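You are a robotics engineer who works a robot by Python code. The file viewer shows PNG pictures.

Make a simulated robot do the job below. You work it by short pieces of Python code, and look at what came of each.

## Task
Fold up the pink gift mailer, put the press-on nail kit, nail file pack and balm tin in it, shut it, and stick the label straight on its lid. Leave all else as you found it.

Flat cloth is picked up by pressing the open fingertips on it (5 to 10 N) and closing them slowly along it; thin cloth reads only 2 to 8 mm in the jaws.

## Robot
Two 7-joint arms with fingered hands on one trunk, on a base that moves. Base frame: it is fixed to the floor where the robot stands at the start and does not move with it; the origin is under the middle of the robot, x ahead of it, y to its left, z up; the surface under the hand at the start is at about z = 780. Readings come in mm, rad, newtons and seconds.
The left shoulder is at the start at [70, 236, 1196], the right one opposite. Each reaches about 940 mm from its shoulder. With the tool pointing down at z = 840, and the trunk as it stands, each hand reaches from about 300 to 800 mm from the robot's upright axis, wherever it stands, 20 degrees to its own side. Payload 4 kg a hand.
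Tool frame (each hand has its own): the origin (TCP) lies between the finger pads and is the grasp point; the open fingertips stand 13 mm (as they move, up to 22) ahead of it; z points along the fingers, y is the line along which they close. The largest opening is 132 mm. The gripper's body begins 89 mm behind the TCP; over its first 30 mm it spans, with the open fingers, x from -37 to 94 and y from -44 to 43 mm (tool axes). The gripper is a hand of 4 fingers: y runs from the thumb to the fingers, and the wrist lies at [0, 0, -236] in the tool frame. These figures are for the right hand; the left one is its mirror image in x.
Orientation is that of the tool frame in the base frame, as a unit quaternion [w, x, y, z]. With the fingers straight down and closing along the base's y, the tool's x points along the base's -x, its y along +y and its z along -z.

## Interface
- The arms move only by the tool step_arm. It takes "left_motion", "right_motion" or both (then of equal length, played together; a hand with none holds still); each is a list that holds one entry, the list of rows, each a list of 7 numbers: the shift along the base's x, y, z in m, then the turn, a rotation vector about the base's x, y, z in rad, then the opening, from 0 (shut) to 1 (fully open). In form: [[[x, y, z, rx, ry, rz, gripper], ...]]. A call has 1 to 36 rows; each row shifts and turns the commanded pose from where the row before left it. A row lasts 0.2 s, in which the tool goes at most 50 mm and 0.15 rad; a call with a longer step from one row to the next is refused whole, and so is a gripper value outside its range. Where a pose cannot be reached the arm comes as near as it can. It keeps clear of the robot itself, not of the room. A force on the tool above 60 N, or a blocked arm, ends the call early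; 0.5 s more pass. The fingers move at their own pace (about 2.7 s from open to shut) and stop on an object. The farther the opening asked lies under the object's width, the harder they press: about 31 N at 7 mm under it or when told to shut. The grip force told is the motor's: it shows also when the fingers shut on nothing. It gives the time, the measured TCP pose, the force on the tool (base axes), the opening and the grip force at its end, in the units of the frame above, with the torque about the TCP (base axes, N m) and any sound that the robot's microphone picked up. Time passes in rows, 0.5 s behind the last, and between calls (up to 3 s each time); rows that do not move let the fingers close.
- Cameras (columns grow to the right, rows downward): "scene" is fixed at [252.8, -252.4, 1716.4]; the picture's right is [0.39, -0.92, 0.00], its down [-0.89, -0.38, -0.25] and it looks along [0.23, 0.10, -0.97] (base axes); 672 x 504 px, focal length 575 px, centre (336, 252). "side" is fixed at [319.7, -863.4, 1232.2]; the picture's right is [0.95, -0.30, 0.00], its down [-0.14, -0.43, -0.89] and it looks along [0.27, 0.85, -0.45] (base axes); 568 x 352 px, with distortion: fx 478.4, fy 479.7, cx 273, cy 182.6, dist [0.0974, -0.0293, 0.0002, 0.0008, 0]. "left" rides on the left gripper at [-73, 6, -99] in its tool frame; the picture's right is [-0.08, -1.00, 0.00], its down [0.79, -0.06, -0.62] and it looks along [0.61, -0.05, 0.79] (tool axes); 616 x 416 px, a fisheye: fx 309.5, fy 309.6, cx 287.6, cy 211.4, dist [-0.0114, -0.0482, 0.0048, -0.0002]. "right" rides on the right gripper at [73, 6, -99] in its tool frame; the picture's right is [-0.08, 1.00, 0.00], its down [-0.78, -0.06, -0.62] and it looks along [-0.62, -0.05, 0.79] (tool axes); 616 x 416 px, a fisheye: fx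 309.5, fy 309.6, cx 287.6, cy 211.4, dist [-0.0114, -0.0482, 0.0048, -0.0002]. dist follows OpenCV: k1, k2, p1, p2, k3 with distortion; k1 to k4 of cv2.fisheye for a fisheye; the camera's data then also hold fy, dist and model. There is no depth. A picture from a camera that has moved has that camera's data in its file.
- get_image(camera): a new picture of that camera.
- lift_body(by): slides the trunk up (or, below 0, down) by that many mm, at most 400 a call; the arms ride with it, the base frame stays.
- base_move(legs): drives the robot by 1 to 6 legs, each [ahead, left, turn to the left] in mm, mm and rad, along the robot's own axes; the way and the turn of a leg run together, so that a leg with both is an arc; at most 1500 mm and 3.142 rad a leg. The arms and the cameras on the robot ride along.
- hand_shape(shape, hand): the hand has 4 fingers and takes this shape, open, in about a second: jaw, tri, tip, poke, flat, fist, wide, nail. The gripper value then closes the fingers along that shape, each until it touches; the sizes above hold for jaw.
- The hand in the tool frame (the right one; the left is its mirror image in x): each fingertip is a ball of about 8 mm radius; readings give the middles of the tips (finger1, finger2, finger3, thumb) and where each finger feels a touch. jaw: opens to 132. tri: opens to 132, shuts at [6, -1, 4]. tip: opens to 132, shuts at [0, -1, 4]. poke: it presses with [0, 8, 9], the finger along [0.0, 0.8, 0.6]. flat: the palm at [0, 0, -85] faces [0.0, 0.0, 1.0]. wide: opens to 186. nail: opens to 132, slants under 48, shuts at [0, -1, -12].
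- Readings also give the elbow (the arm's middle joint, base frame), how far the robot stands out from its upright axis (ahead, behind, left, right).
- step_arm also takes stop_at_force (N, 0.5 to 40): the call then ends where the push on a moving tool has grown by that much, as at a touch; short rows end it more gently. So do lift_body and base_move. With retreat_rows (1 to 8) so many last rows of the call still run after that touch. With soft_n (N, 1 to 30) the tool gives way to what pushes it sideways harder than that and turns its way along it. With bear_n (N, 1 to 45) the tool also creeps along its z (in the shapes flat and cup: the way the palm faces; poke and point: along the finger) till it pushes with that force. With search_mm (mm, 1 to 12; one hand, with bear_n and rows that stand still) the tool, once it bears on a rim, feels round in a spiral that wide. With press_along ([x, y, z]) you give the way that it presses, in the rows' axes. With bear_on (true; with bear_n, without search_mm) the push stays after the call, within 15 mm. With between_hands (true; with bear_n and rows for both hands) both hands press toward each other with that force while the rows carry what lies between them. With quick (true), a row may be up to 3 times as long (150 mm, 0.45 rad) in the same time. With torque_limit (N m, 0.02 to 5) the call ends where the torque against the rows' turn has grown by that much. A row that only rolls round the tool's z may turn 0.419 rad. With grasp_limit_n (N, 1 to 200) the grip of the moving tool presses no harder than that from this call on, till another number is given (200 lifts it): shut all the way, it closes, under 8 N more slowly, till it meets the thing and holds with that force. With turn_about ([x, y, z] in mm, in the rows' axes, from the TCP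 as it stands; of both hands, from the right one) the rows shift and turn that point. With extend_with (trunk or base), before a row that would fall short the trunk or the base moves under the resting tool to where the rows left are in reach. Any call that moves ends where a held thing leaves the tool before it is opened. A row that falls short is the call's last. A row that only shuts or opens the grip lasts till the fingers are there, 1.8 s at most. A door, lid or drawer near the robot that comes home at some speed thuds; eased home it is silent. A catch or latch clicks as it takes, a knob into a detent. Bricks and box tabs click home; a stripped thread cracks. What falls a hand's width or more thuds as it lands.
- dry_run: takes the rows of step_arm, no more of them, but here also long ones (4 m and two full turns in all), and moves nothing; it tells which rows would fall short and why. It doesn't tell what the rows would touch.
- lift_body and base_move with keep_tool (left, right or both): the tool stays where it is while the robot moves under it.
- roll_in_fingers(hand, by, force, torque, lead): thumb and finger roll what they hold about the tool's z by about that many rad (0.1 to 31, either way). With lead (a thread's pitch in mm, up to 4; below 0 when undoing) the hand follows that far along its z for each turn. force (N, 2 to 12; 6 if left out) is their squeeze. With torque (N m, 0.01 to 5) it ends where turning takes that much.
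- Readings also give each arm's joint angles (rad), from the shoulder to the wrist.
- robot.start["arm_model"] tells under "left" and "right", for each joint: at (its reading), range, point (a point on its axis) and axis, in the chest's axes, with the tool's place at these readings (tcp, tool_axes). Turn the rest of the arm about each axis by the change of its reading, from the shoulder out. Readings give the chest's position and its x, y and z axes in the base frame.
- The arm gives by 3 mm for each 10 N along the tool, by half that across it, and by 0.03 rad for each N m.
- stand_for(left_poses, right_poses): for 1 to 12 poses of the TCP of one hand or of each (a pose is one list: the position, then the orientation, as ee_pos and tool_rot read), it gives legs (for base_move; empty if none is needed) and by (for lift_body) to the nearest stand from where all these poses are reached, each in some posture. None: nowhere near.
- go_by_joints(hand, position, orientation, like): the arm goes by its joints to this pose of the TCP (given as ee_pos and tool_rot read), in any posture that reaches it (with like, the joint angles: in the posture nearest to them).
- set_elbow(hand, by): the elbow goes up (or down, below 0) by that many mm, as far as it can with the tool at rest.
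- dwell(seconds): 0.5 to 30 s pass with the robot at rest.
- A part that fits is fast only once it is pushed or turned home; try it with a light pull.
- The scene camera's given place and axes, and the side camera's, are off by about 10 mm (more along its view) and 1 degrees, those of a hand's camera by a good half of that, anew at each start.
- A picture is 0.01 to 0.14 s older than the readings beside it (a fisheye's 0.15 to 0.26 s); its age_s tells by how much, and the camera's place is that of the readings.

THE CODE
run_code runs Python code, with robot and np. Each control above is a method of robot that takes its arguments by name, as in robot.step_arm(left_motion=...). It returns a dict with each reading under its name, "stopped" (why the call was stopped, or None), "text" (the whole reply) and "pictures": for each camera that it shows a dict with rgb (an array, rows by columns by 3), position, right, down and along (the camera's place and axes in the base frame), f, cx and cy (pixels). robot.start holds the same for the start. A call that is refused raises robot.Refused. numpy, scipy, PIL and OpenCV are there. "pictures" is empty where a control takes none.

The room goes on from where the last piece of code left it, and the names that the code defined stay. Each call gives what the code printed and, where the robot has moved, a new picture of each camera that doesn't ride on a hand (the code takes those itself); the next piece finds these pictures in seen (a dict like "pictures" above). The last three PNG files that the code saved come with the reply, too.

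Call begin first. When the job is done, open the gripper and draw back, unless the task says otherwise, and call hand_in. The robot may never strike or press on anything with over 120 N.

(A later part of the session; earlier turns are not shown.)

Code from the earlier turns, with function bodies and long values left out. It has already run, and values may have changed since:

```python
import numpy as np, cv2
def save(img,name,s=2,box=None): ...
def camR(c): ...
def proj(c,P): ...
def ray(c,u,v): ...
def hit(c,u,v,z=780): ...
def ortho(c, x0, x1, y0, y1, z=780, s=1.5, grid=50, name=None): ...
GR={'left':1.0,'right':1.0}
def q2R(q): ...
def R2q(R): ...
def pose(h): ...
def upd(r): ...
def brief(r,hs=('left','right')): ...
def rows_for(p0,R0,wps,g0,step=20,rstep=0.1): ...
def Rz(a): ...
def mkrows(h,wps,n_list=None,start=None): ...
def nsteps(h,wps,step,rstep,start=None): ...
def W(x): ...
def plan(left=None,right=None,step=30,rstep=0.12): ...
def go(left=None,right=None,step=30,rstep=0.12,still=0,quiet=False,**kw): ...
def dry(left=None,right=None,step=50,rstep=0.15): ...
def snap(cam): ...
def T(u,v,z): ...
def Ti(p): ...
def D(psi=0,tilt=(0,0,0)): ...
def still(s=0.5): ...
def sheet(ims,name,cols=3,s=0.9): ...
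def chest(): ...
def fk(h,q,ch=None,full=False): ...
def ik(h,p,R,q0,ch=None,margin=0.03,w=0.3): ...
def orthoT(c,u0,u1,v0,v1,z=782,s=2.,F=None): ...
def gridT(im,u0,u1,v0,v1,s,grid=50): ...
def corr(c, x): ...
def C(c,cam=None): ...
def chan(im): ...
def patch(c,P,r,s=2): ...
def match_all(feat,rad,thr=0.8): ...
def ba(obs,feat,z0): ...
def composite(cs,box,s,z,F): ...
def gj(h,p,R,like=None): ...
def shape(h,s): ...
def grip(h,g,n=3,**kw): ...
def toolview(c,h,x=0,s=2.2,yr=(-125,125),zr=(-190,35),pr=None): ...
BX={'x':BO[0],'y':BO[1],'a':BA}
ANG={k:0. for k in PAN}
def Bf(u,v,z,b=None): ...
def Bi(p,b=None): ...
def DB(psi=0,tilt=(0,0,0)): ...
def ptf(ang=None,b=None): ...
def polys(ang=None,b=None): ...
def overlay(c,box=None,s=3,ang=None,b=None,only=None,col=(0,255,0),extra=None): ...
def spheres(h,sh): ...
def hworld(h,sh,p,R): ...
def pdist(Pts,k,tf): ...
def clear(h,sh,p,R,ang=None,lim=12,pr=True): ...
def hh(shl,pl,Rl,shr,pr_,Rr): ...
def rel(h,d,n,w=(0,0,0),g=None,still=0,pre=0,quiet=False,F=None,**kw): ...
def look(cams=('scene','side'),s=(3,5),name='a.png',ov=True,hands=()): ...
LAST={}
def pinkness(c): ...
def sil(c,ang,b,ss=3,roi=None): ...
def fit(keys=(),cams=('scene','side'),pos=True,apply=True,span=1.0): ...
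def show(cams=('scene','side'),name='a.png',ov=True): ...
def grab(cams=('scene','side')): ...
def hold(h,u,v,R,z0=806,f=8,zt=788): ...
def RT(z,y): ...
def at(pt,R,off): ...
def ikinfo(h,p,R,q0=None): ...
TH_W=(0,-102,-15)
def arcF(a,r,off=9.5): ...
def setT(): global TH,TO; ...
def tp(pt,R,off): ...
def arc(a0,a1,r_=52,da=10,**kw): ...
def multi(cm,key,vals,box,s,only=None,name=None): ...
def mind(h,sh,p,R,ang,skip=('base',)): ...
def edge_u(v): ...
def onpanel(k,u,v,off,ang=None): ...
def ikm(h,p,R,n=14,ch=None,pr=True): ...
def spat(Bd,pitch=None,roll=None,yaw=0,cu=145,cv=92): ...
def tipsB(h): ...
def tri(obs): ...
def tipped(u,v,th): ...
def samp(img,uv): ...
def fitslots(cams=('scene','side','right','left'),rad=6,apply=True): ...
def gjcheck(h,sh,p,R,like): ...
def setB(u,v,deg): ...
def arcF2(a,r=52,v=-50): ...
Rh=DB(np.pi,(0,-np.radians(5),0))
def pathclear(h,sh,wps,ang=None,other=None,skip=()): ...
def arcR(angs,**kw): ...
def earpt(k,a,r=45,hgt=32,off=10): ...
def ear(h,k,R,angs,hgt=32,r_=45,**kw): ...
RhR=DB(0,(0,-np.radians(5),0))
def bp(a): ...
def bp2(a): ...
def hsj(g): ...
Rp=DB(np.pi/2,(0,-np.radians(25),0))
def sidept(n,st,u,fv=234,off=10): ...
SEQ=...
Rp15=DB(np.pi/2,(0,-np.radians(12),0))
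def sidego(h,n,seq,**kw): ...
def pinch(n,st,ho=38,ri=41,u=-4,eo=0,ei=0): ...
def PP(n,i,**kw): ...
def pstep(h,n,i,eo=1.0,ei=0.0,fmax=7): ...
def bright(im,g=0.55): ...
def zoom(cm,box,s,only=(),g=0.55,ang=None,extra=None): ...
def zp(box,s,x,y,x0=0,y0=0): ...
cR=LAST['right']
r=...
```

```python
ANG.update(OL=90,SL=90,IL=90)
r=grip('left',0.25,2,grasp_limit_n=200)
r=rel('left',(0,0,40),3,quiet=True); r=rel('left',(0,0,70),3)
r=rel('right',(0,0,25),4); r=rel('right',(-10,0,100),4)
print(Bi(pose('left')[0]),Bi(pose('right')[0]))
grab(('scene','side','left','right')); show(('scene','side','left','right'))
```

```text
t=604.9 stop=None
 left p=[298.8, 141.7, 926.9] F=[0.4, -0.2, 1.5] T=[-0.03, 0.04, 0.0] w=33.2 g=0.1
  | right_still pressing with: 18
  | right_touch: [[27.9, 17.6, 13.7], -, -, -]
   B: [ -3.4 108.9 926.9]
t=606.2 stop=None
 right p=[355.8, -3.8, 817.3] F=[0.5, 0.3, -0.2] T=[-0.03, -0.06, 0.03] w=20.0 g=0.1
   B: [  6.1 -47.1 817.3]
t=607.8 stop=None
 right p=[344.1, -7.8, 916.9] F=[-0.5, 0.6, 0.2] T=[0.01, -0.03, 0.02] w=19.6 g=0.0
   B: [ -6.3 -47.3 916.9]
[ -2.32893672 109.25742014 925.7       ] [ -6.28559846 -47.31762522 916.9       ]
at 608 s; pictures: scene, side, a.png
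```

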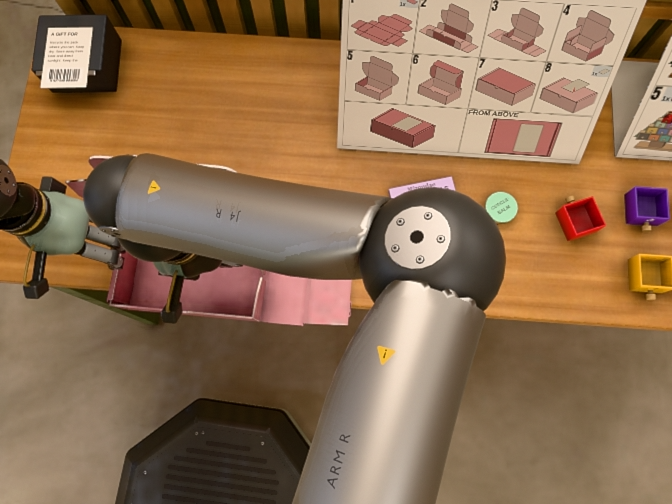

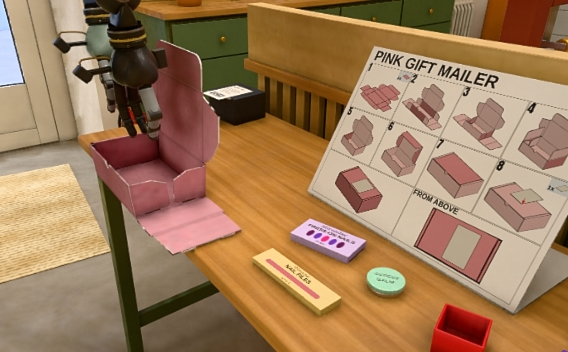

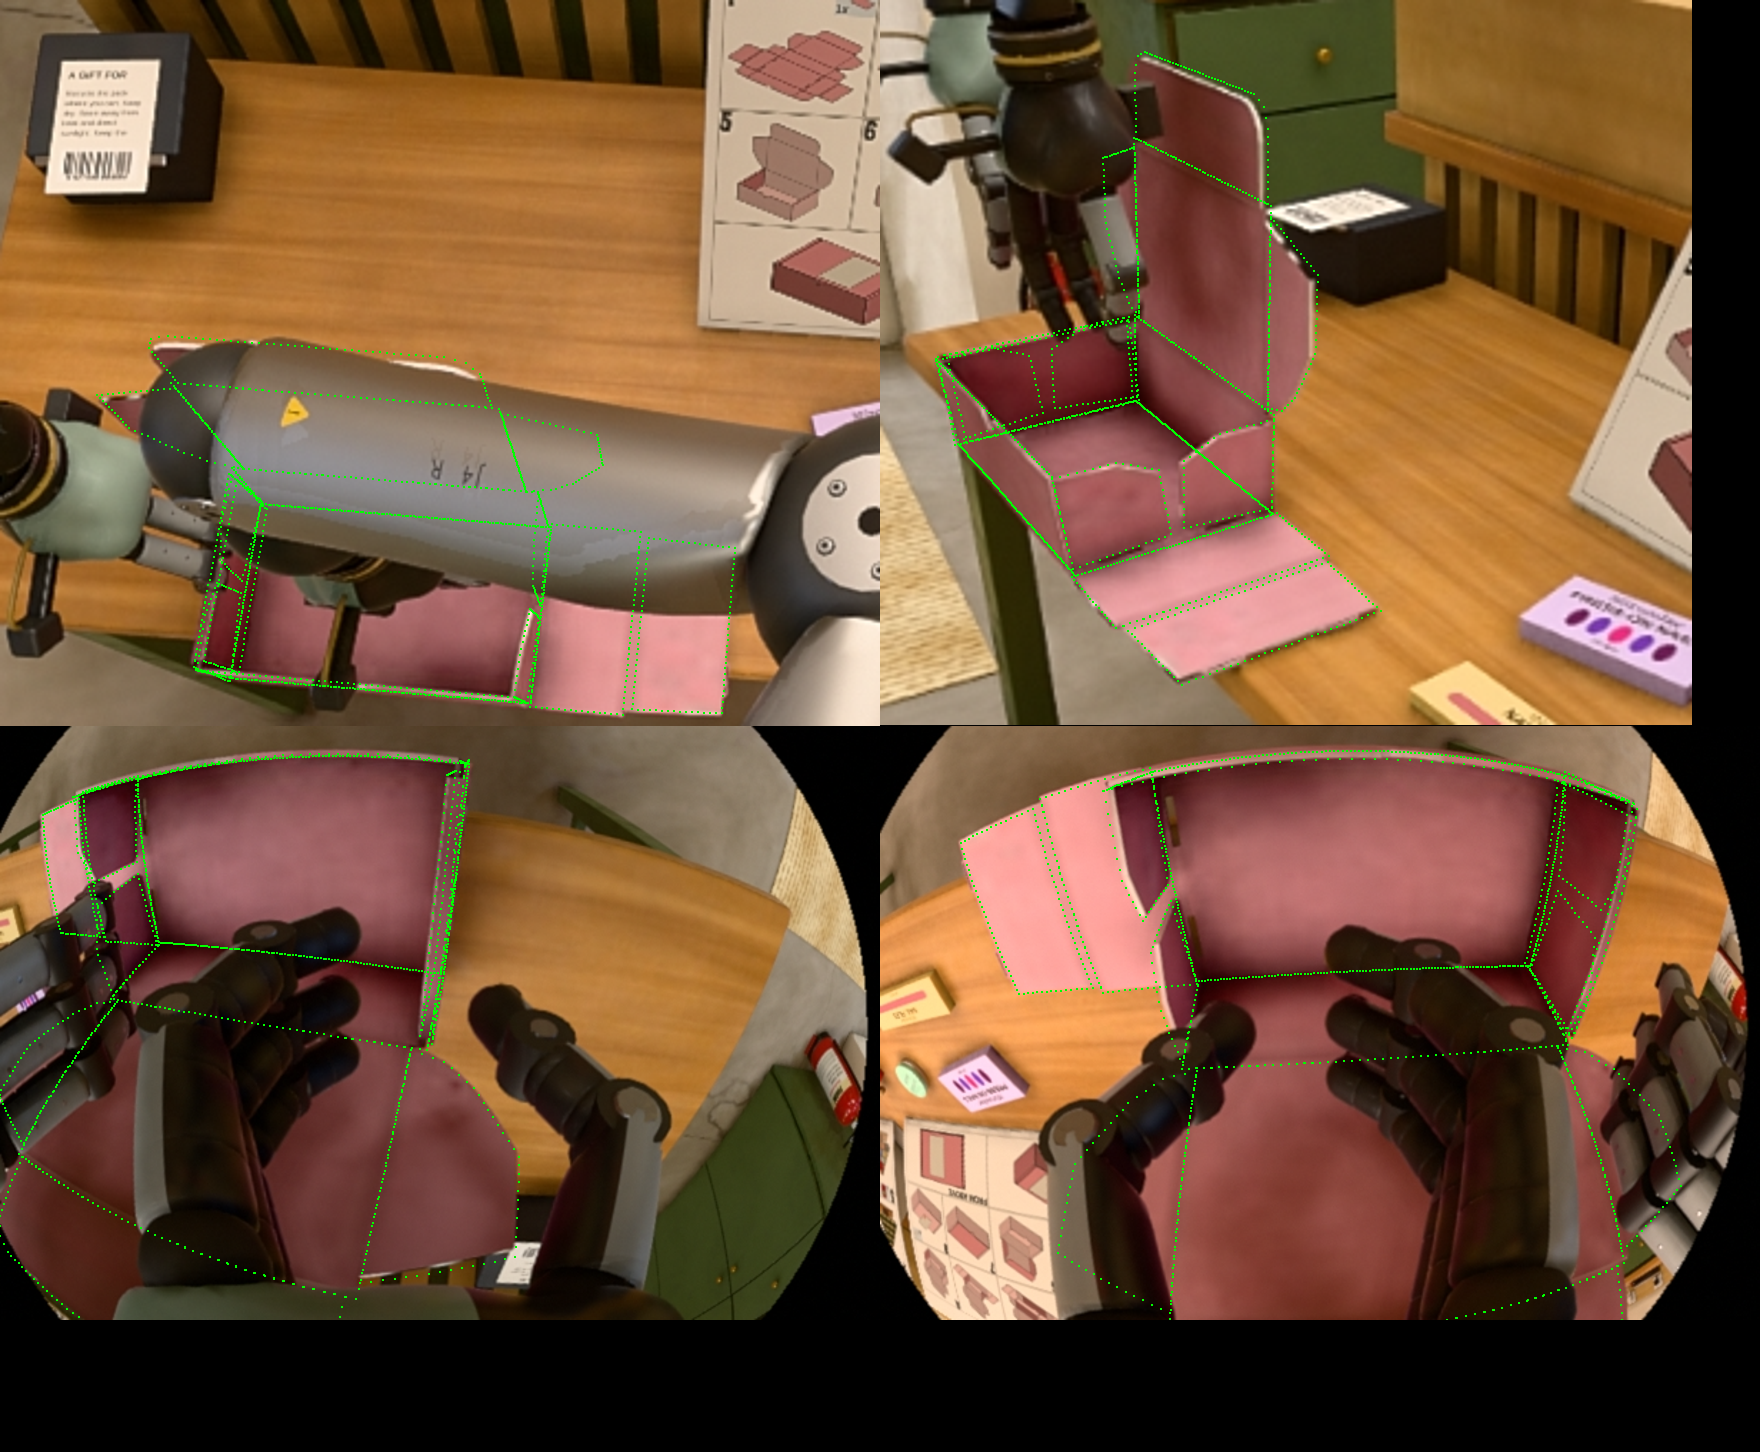

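```python
Rb=Rz(BX['a'])
for nm,R in dict(Rp=Rp,Rp15=Rp15,Rh=Rh,RhR=RhR,curR=pose('right')[1],curL=pose('left')[1]).items(): print(nm,(Rb.inv()*R).as_matrix().round(2).T.tolist())
print([ (v,round(edge_u(v),1)) for v in (-260,-234,-113,0,113)])
```

```text
Rp [[0.0, -1.0, -0.0], [-0.91, 0.0, -0.42], [0.42, 0.0, -0.91]]
Rp15 [[-0.0, -1.0, -0.0], [-0.98, 0.0, -0.21], [0.21, 0.0, -0.98]]
Rh [[1.0, 0.01, 0.09], [0.01, -1.0, -0.0], [0.09, 0.0, -1.0]]
RhR [[-1.0, -0.01, -0.09], [-0.01, 1.0, 0.0], [0.09, 0.0, -1.0]]
curR [[-1.0, -0.0, -0.08], [-0.0, 1.0, -0.0], [0.08, -0.0, -1.0]]
curL [[1.0, -0.0, -0.01], [-0.0, -0.99, 0.14], [-0.01, -0.14, -0.99]]
[(-260, np.float64(-30.7)), (-234, np.float64(-31.2)), (-113, np.float64(-33.3)), (0, np.float64(-35.3)), (113, np.float64(-37.3))]
at 608 s; pictures: none, as the robot has not moved
```

```python
wa=[(Bf(-40,-200,940),RhR),(at(Bf(-90,-260,920),Rp15,TH_W),Rp15)]
wb=[(at(Bf(-90,-260,860),Rp15,TH_W),Rp15),(at(Bf(-90,-234,800),Rp15,TH_W),Rp15),(at(Bf(-90,-234,752),Rp,TH_W),Rp),(at(Bf(-56,-234,752),Rp,TH_W),Rp)]
wc=[(at(sidept('R',st,u)[0],Rp,TH_W),Rp) for st,u in SEQ]
print([Ti(w[0]).round().tolist() for w in wa+wb+wc])
dry(right=wa+wb)
q=None
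for w in wa+wb+wc: q=ikinfo('right',*w,q)
pathclear('right','jaw.15',wa); 
for (st,u),w in zip(SEQ,wc):
    A=sidept('R',st,u)[1]; print(st,clear('right','wide',*w,A,pr=False),hh('jaw.15',Bf(5,45,799),Rh,'wide',*w))
```

```text
[[453.0, -191.0, 940.0], [310.0, -258.0, 884.0], [310.0, -258.0, 824.0], [309.0, -232.0, 764.0], [319.0, -232.0, 695.0], [353.0, -230.0, 695.0], [354.0, -230.0, 714.0], [356.0, -226.0, 755.0], [356.0, -215.0, 782.0], [357.0, -192.0, 812.0], [360.0, -162.0, 833.0], [364.0, -128.0, 844.0], [368.0, -94.0, 844.0], [371.0, -79.0, 837.0], [375.0, -67.0, 826.0], [378.0, -59.0, 812.0], [380.0, -56.0, 798.0], [380.0, -56.0, 788.0]]
every row is in reach
right fingertips at the last pose, as now bent (base frame): [[267.0, -252.0, 682.0], [259.0, -230.0, 682.0], [253.0, -208.0, 683.0], [292.0, -219.0, 699.0]]
[ 1.72  0.75 -1.99  2.09 -1.21 -0.14  1.25] 0.0 elbow [ 345. -445. 1347.] wrist [ 437. -195. 1254.]
[ 0.72  1.17 -1.22  2.48 -1.44 -0.72 -0.44] 2.4 elbow [ 187. -540. 1205.] wrist [ 298. -282. 1181.]
[ 0.54  1.17 -1.22  2.34 -1.16 -0.85 -0.74] 0.0 elbow [ 165. -539. 1185.] wrist [ 295. -299. 1115.]
[ 0.48  1.06 -1.32  2.18 -0.92 -0.94 -0.94] 0.0 elbow [ 169. -519. 1148.] wrist [ 289. -285. 1048.]
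[ 0.28  1.03 -1.54  2.    0.21 -0.93 -1.81] 0.0 elbow [ 130. -512. 1121.] wrist [ 189. -300.  946.]
[ 0.36  1.   -1.51  1.95  0.04 -0.92 -1.68] 0.0 elbow [ 149. -507. 1121.] wrist [ 230. -299.  950.]
[ 0.37  1.04 -1.49  2.01 -0.01 -0.95 -1.65] 0.0 elbow [ 147. -514. 1130.] wrist [ 234. -300.  968.]
[ 0.38  1.09 -1.42  2.14 -0.16 -1.02 -1.55] 0.0 elbow [ 146. -524. 1146.] wrist [ 243. -299. 1007.]
[ 0.4   1.09 -1.36  2.21 -0.33 -1.08 -1.42] 0.0 elbow [ 151. -525. 1149.] wrist [ 254. -289. 1035.]
[ 0.46  1.02 -1.28  2.28 -0.73 -1.16 -1.08] 0.0 elbow [ 171. -511. 1137.] wrist [ 278. -259. 1069.]
[ 0.53  0.82 -1.21  2.28 -1.38 -1.21 -0.5 ] 0.0 elbow [ 212. -465. 1102.] wrist [ 308. -200. 1100.]
[ 1.15  0.57 -1.89  2.27 -1.44 -1.06  0.12] 0.0 elbow [ 349. -395. 1184.] wrist [ 309. -123. 1122.]
[ 1.27  0.38 -2.01  2.22 -1.44 -0.98  0.31] 0.0 elbow [ 386. -335. 1208.] wrist [ 305.  -78. 1125.]
[ 1.26  0.34 -2.01  2.17 -1.43 -0.97  0.3 ] 0.0 elbow [ 388. -319. 1203.] wrist [ 308.  -63. 1118.]
[ 1.23  0.32 -1.99  2.12 -1.4  -0.98  0.26] 0.0 elbow [ 386. -311. 1192.] wrist [ 313.  -53. 1107.]
[ 1.2   0.3  -2.    2.06 -1.34 -0.99  0.19] 0.0 elbow [ 384. -308. 1184.] wrist [ 318.  -49. 1092.]
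[ 1.18  0.3  -2.01  2.02 -1.27 -1.01  0.11] 0.0 elbow [ 381. -308. 1177.] wrist [ 322.  -51. 1078.]
[ 1.16  0.32 -2.02  2.   -1.22 -1.03  0.06] 0.0 elbow [ 377. -312. 1171.] wrist [ 323.  -55. 1068.]
[((38.0, 'tuck', 'pod'), None), ((87.5, 'tbl', 'f1.3'), None)]
(0, 0, 0) {'IR': (-8.9, 'th.3'), 'tbl': (-106.0, 'f1.3')} (220.8, 'cam', 'pod')
(8, 15, 13) {'IR': (-8.1, 'th.3'), 'tbl': (-65.2, 'f1.3')} (208.4, 'cam', 'pod')
(22, 15, 13) {'IR': (-7.9, 'th.2'), 'tbl': (-37.8, 'f1.3')} (196.4, 'cam', 'pod')
(40, 15, 13) {'IR': (-5.4, 'th.2'), 'tbl': (-7.9, 'f1.3')} (176.9, 'cam', 'pod')
(57, 15, 13) {'IR': (-1.6, 'th.2')} (154.1, 'cam', 'pod')
(74, 15, 13) {'IR': (1.1, 'th.3')} (125.9, 'palm', 'th.3')
(90, 15, 13) {'IR': (1.1, 'th.3')} (91.7, 'palm', 'th.3')
(90, 25, 22) {'IR': (1.1, 'th.3')} (76.7, 'palm', 'th.3')
(90, 35, 31) {'IR': (1.1, 'th.3'), 'tbl': (5.9, 'f1.3')} (64.8, 'f1.1', 'th.3')
(90, 45, 40) {'IR': (1.1, 'th.3'), 'tbl': (-8.5, 'f1.3')} (52.4, 'f1.1', 'th.3')
(90, 55, 46) {'IR': (1.1, 'th.3'), 'tbl': (-22.2, 'f1.3')} (45.1, 'f1.1', 'th.3')
(90, 62, 50) {'F': (7.5, 'th.1'), 'IR': (1.1, 'th.3'), 'tbl': (-31.8, 'f1.3')} (43.0, 'f1.1', 'th.3')
at 608 s; pictures: scene, side
```

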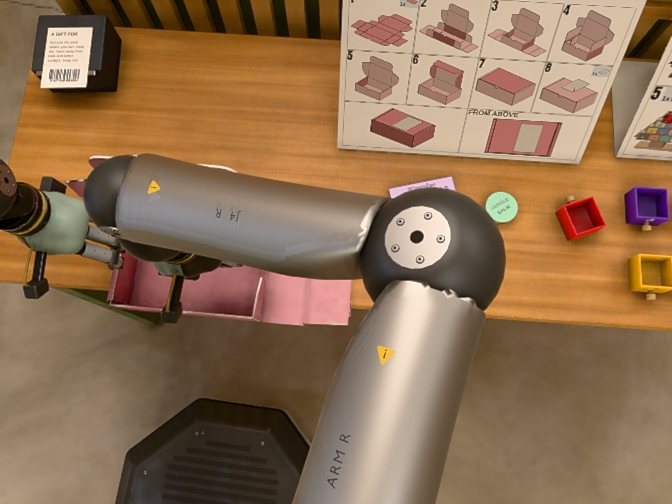

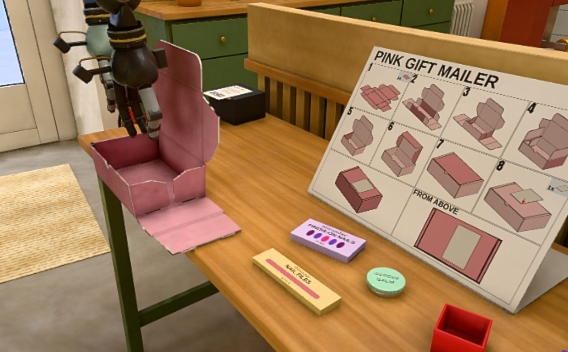

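```python
r=go(right=wa[:1]); r=go(right=wa[1:])
r=shape('right','wide'); GR['right']=1.0
pathclear('left','jaw.15',[(Bf(0,45,920),Rh),(Bf(5,45,808),Rh)])
r=go(left=[(Bf(0,45,920),Rh,0.15)]); r=go(left=[(Bf(5,45,808),Rh,0.15)],step=20)
r=rel('left',(0,0,-16),8,stop_at_force=4); r=rel('left',(0,0,0),8,bear_n=20,bear_on=True,press_along=[0,0,-1])
r=go(right=wb[:2],step=20); print(tipsB('right'))
grab(('scene','side','right')); show(('scene','side','right'))
```

```text
t=609.6 stop=None
 right p=[358.8, -160.1, 939.4] F=[0.3, 0.2, 0.3] T=[0.01, 0.01, -0.01] w=19.6 g=0.0
t=613.5 stop=None
 right p=[239.2, -266.4, 885.4] F=[0.4, -0.5, -0.4] T=[0.0, 0.02, -0.02] w=19.6 g=0.1
right wide [[22.9, 101.9, -11.9], [0.2, 102.9, -12.6], [-23.2, 99.4, -11.4], [0.2, -101.4, -15.9]] 185.2
[((27.7, 'tuck', 'pod'), None), ((0.6, 'IL', 'th.1'), None)]
t=617.2 stop=None
 left p=[321.3, 83.8, 920.3] F=[0.3, 0.1, -0.3] T=[0.01, -0.01, -0.01] w=19.3 g=0.2
t=618.7 stop=None
 left p=[326.4, 83.7, 808.1] F=[-1.1, 0.2, -0.2] T=[0.0, 0.03, 0.03] w=19.3 g=0.1
t=620.5 stop=stopped in row 7 (left hand): the force on the tool changed by as much as was asked; the commanded pose now lies on the row's line, as far along as the tool got
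 left p=[326.7, 84.1, 799.4] F=[-0.7, 0.1, 0.3] T=[-0.03, 0.07, 0.0] w=19.4 g=0.0
  | left_touch: [[-27.4, 17.7, 14.1], -, -, -]
  | stopped in row 7 (left hand): the force on the tool changed by as much as was asked; the commanded pose now lies on the row's line, as far along as the tool got
   B: [  5.4  45.5 799.4]
t=622.6 stop=None
 left p=[328.3, 82.9, 798.0] F=[-2.2, -0.7, 21.7] T=[-0.38, 0.46, -0.01] w=20.4 g=0.0
  | left_mean force: [-1.89, -0.49, 17.3]
  | left_still pressing with: 20
  | left_touch: [[-28.1, 14.0, 13.0], -, -, [-6.0, -21.1, 14.9]]
  | right_mean force: [-0.04, -0.05, 0.06]
   B: [  6.6  43.8 798. ]
t=624.7 stop=None
 right p=[229.0, -241.7, 761.8] F=[-0.9, -0.2, 0.6] T=[0.0, -0.02, -0.01] w=185.2 g=0.0
  | left_still pressing with: 20
  | left_touch: [[-27.2, 15.7, 13.6], -, -, -]
[[-289.9 -257.5  752.8]
 [-291.1 -234.8  753.1]
 [-287.4 -211.4  752.5]
 [ -91.7 -234.4  798. ]]
at 625 s; pictures: scene, side, a.png
```

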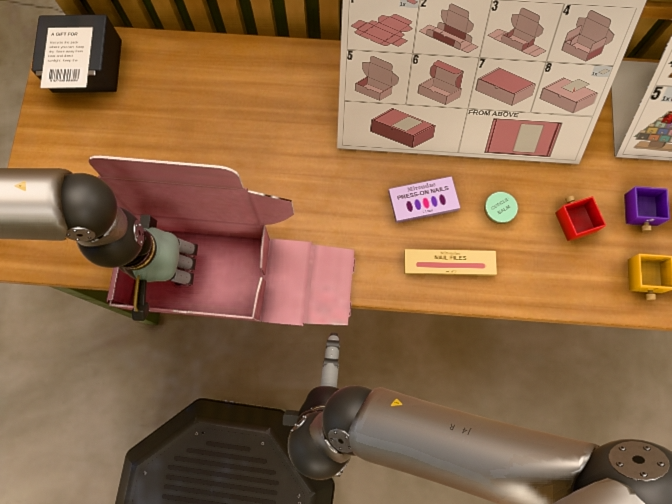

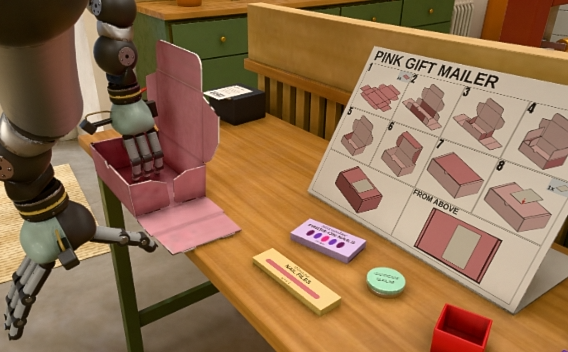

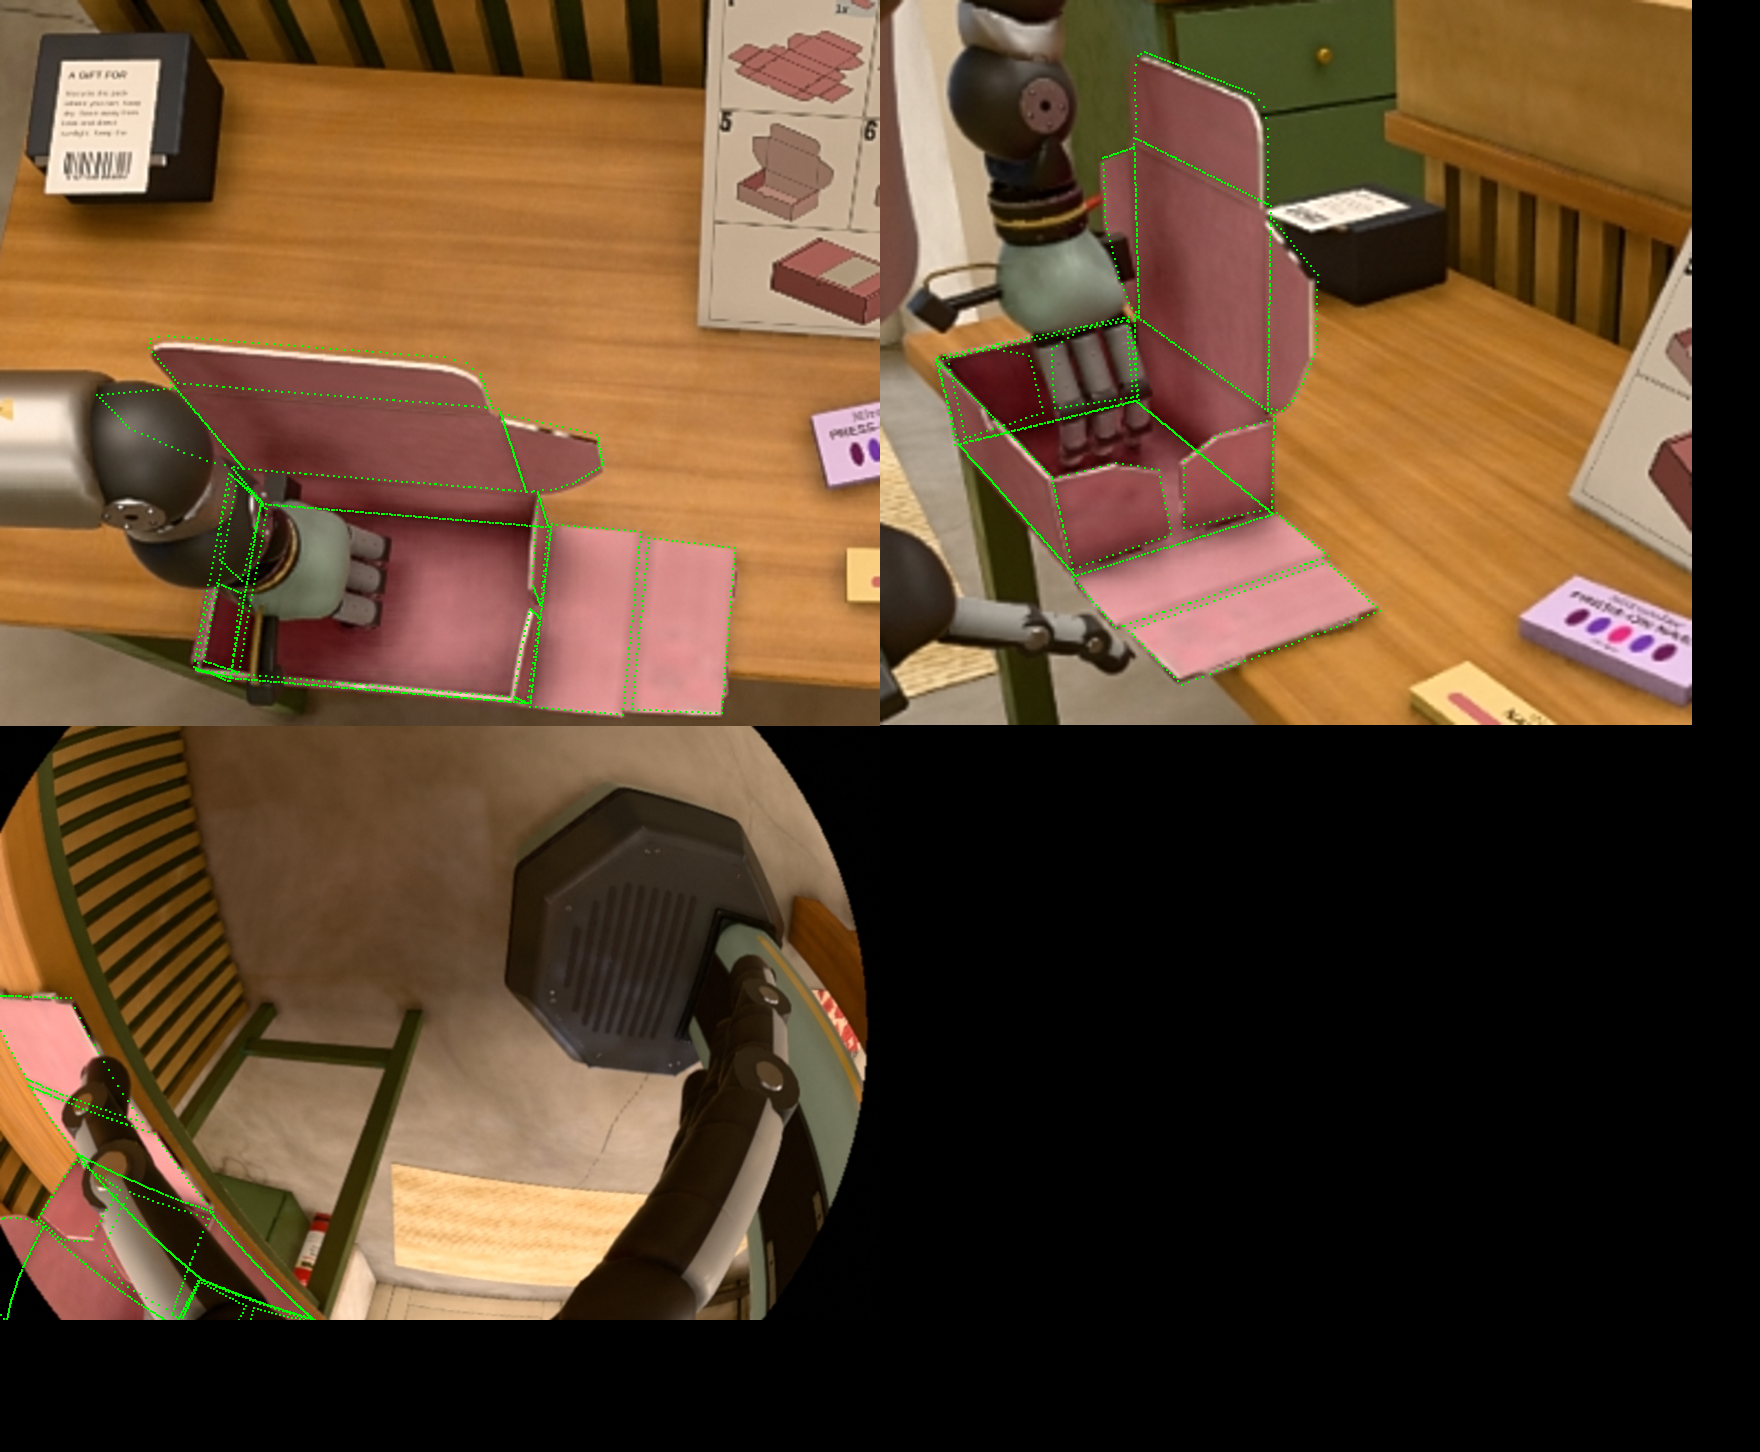

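```python
r=go(right=wb[2:3],step=15); r=go(right=wb[3:],step=8,stop_at_force=6); print(tipsB('right')[3])
if not r['stopped']:
    r=sidego('right','R',SEQ[:4],step=8,stop_at_force=12); print(tipsB('right')[3])
ANG.update(OR=40,SR=15,IR=13)
grab(('scene','side')); show(('scene','side'))
```

```text
t=626.3 stop=None
 right p=[239.4, -237.1, 696.6] F=[0.7, 0.1, -0.3] T=[-0.03, 0.0, 0.04] w=185.2 g=0.0
  | left_still pressing with: 20
  | left_touch: [[-27.6, 15.8, 14.5], -, -, -]
t=628.2 stop=None
 right p=[273.6, -227.9, 695.1] F=[-0.2, 0.0, 0.2] T=[0.01, 0.0, 0.01] w=185.2 g=0.1
  | left_still pressing with: 20
  | left_touch: [[-28.3, 16.0, 13.7], -, -, [-0.1, -60.1, -43.7]]
[ -56.1 -234.5  752.6]
t=633.8 stop=None
 right p=[266.7, -189.1, 813.3] F=[0.7, -0.9, -0.8] T=[0.03, 0.06, -0.08] w=185.2 g=0.1
  | left_still pressing with: 20
  | left_touch: [[-28.1, 17.4, 14.4], -, -, [0.3, -60.0, -43.4]]
  | right_touch: [-, -, -, [-8.9, -98.1, -38.0]]
[ -50.7 -196.9  870.8]
at 634 s; pictures: scene, side, a.png
```

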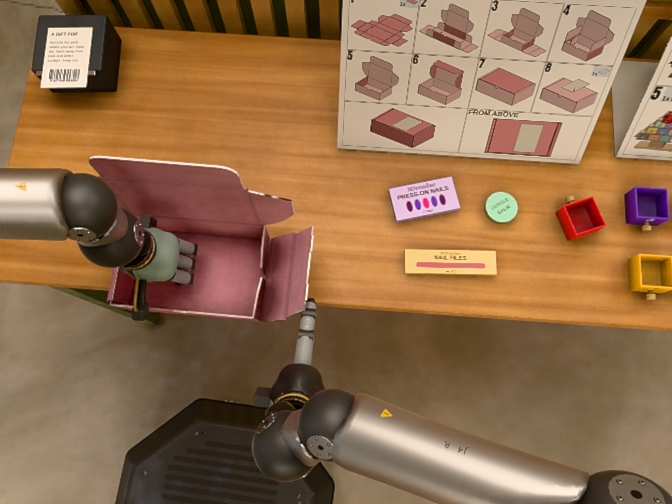

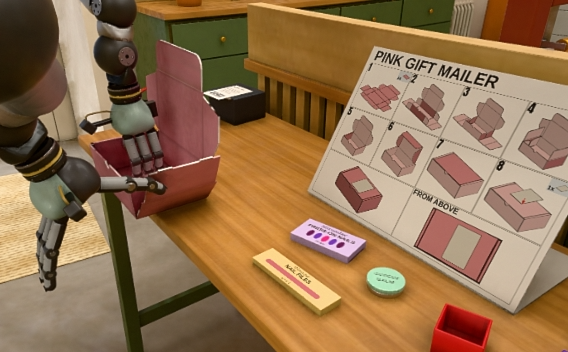

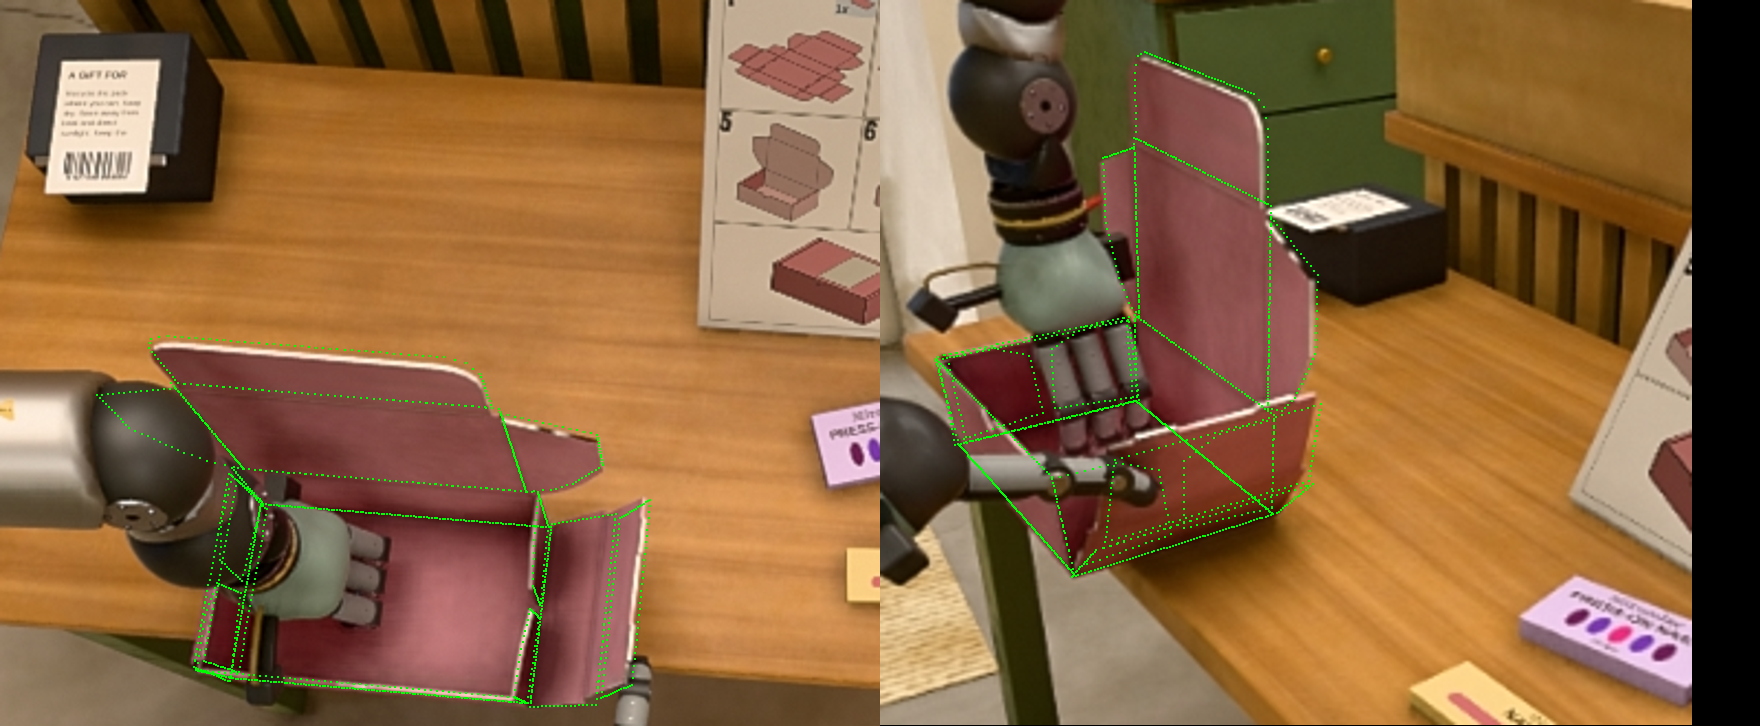

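```python
r=sidego('right','R',SEQ[4:7],step=8,stop_at_force=12); print(tipsB('right')[3])
ANG.update(OR=90,SR=15,IR=13)
grab(('scene','side')); a1=[overlay(LAST['scene'],(90,150,330,330),3.6),overlay(LAST['side'],(70,60,270,250),3.6)]
if not r['stopped']:
    r=sidego('right','R',SEQ[7:10],step=6,stop_at_force=12); print(tipsB('right')[3])
    ANG.update(OR=90,SR=45,IR=40)
grab(('scene','side')); sheet(a1+[overlay(LAST['scene'],(90,150,330,330),3.6),overlay(LAST['side'],(70,60,270,250),3.6)],'a.png',cols=2,s=1)
```

```text
t=638.5 stop=None
 right p=[251.7, -91.7, 844.2] F=[1.8, -1.5, 0.4] T=[0.1, -0.04, -0.1] w=185.2 g=0.0
  | left_still pressing with: 20
  | left_touch: [[-27.3, 16.9, 14.5], -, -, [0.8, -58.9, -42.2]]
  | right_touch: [-, -, -, [-6.8, -98.6, -12.3]]
[-36.4 -98.7 900.1]
t=640.9 stop=None
 right p=[251.4, -53.9, 811.4] F=[-0.3, -1.2, 1.2] T=[0.11, -0.18, -0.1] w=185.2 g=0.1
  | left_still pressing with: 20
  | left_touch: [[-27.6, 17.0, 14.0], -, -, [0.4, -59.5, -41.6]]
  | right_touch: [-, -, -, [-0.9, -99.5, -8.7]]
[-23.7 -62.7 869.7]
at 641 s; pictures: scene, side, a.png
```

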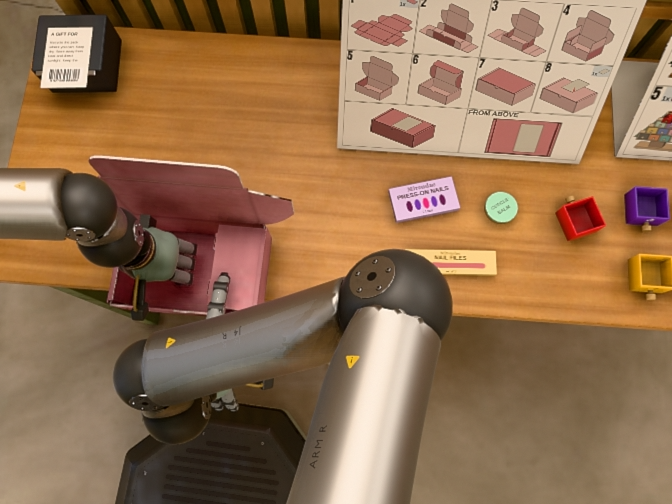

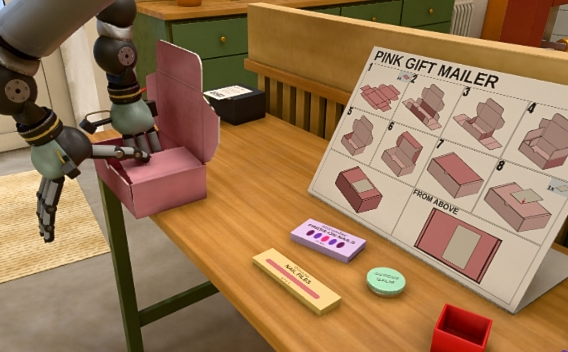

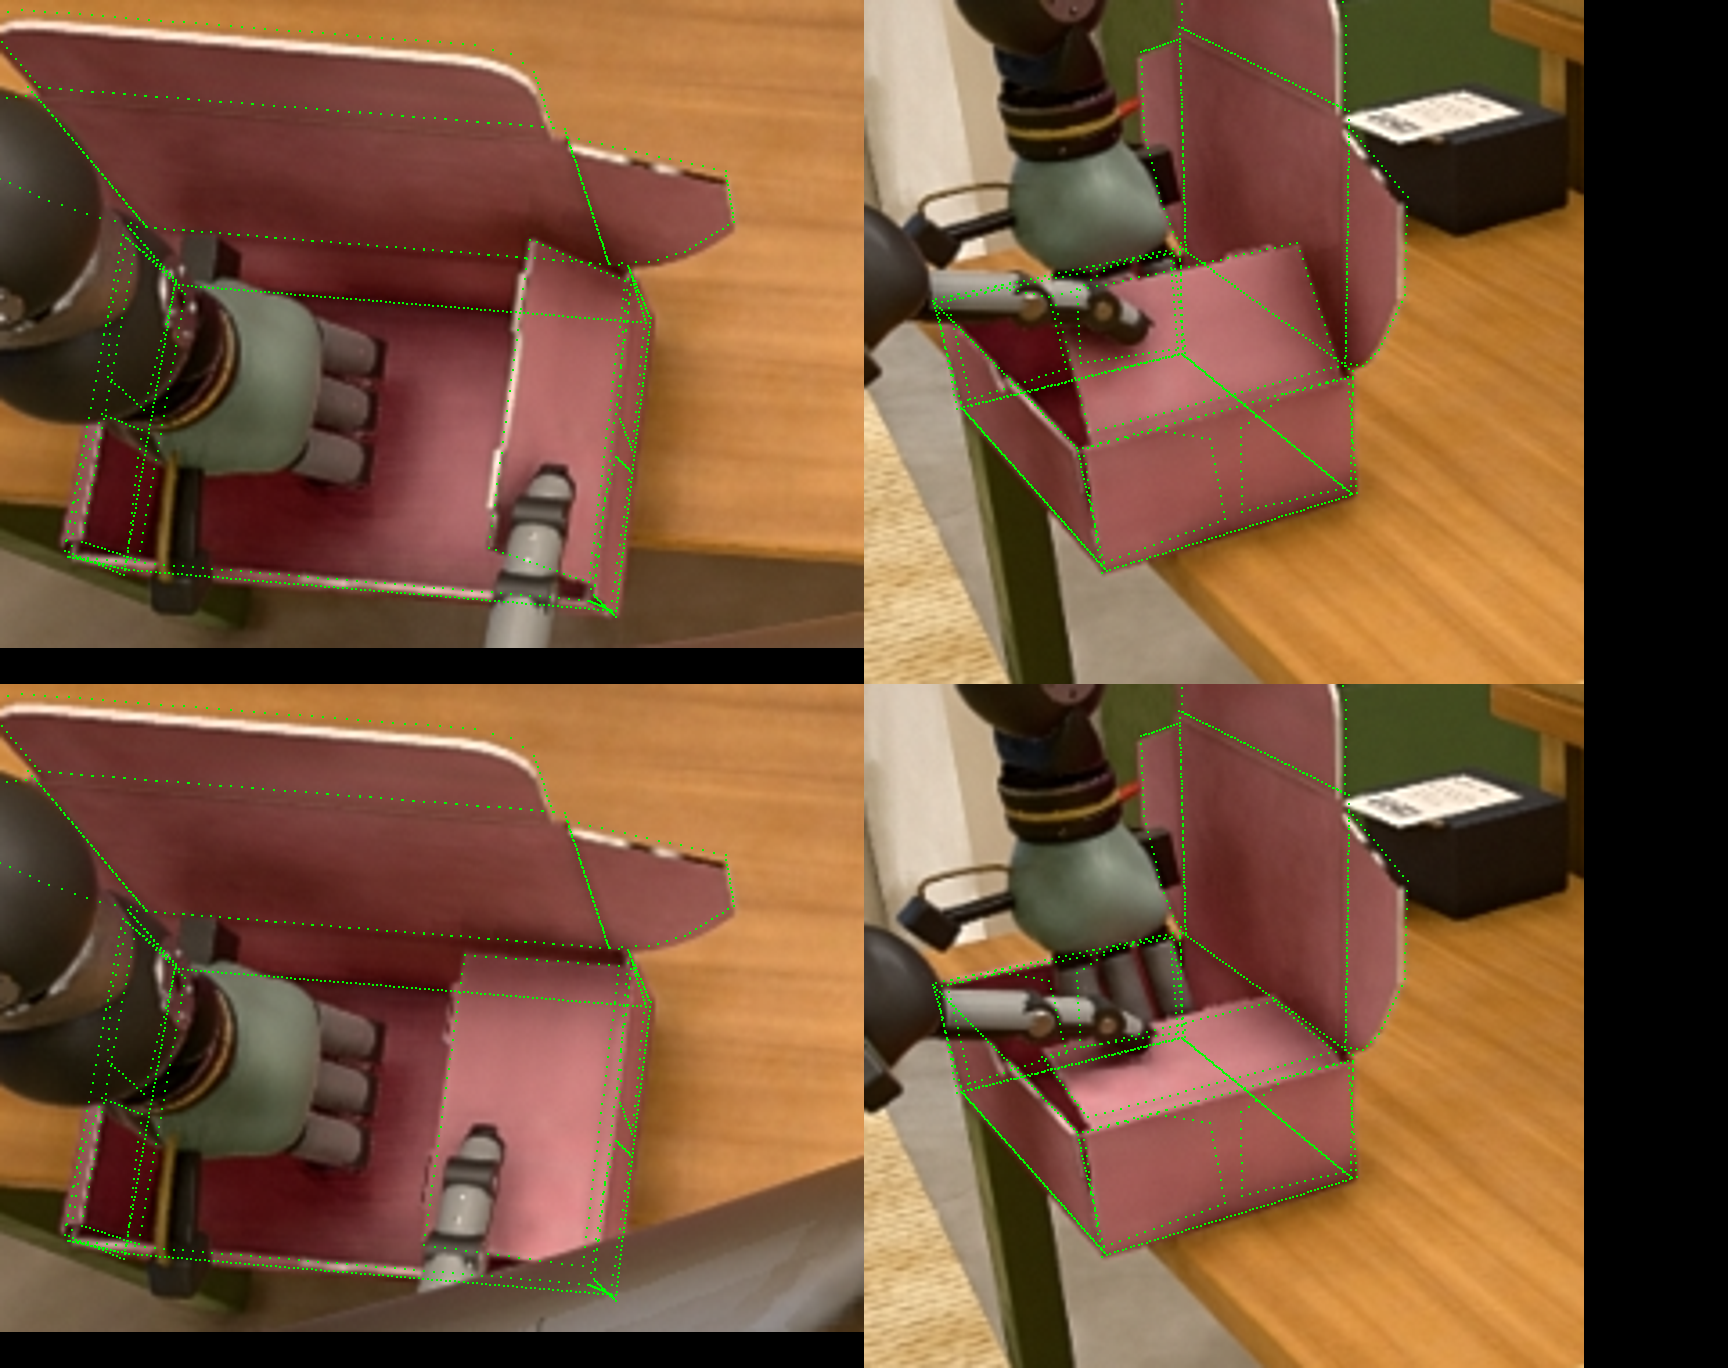

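```python
r=sidego('right','R',SEQ[10:],step=5,stop_at_force=10); print(tipsB('right')[3])
r=still(3)
r=sidego('right','R',[SEQ[9],SEQ[8]],step=10); print(tipsB('right')[3])
r=rel('right',(-10,0,50),4); print(tipsB('right')[3])
ANG.update(OR=68,SR=38,IR=32)
grab(('scene','side')); sheet([overlay(LAST['scene'],(90,150,330,330),3.6),overlay(LAST['side'],(70,60,270,250),3.6)],'a.png',cols=2,s=1)
```

```text
t=642.3 stop=None
 right p=[253.5, -52.5, 789.2] F=[-0.6, 0.0, 1.6] T=[0.06, -0.18, -0.05] w=185.2 g=0.1
  | left_still pressing with: 20
  | left_touch: [[-28.0, 17.2, 13.9], -, -, [-0.2, -60.1, -42.7]]
  | right_touch: [-, -, -, [2.3, -98.8, -9.5]]
[-21.2 -61.3 847.4]
t=646.8 stop=None
 right p=[251.4, -65.3, 824.7] F=[-0.1, 0.1, 1.0] T=[-0.02, 0.0, -0.04] w=185.3 g=0.1
  | left_still pressing with: 20
  | left_touch: [[-28.0, 17.4, 15.1], -, -, [-0.1, -59.9, -43.2]]
[-26.  -73.9 882.1]
t=648.1 stop=None
 right p=[240.6, -67.1, 876.3] F=[0.1, 0.1, -0.1] T=[0.03, 0.0, -0.02] w=185.3 g=0.1
  | left_still pressing with: 20
  | left_touch: [[-28.4, 17.1, 13.9], -, -, [0.1, -58.8, -42.8]]
   B: [-123.   -71.9  876.3]
[-36.8 -72.3 933.6]
at 648 s; pictures: scene, side, a.png
```

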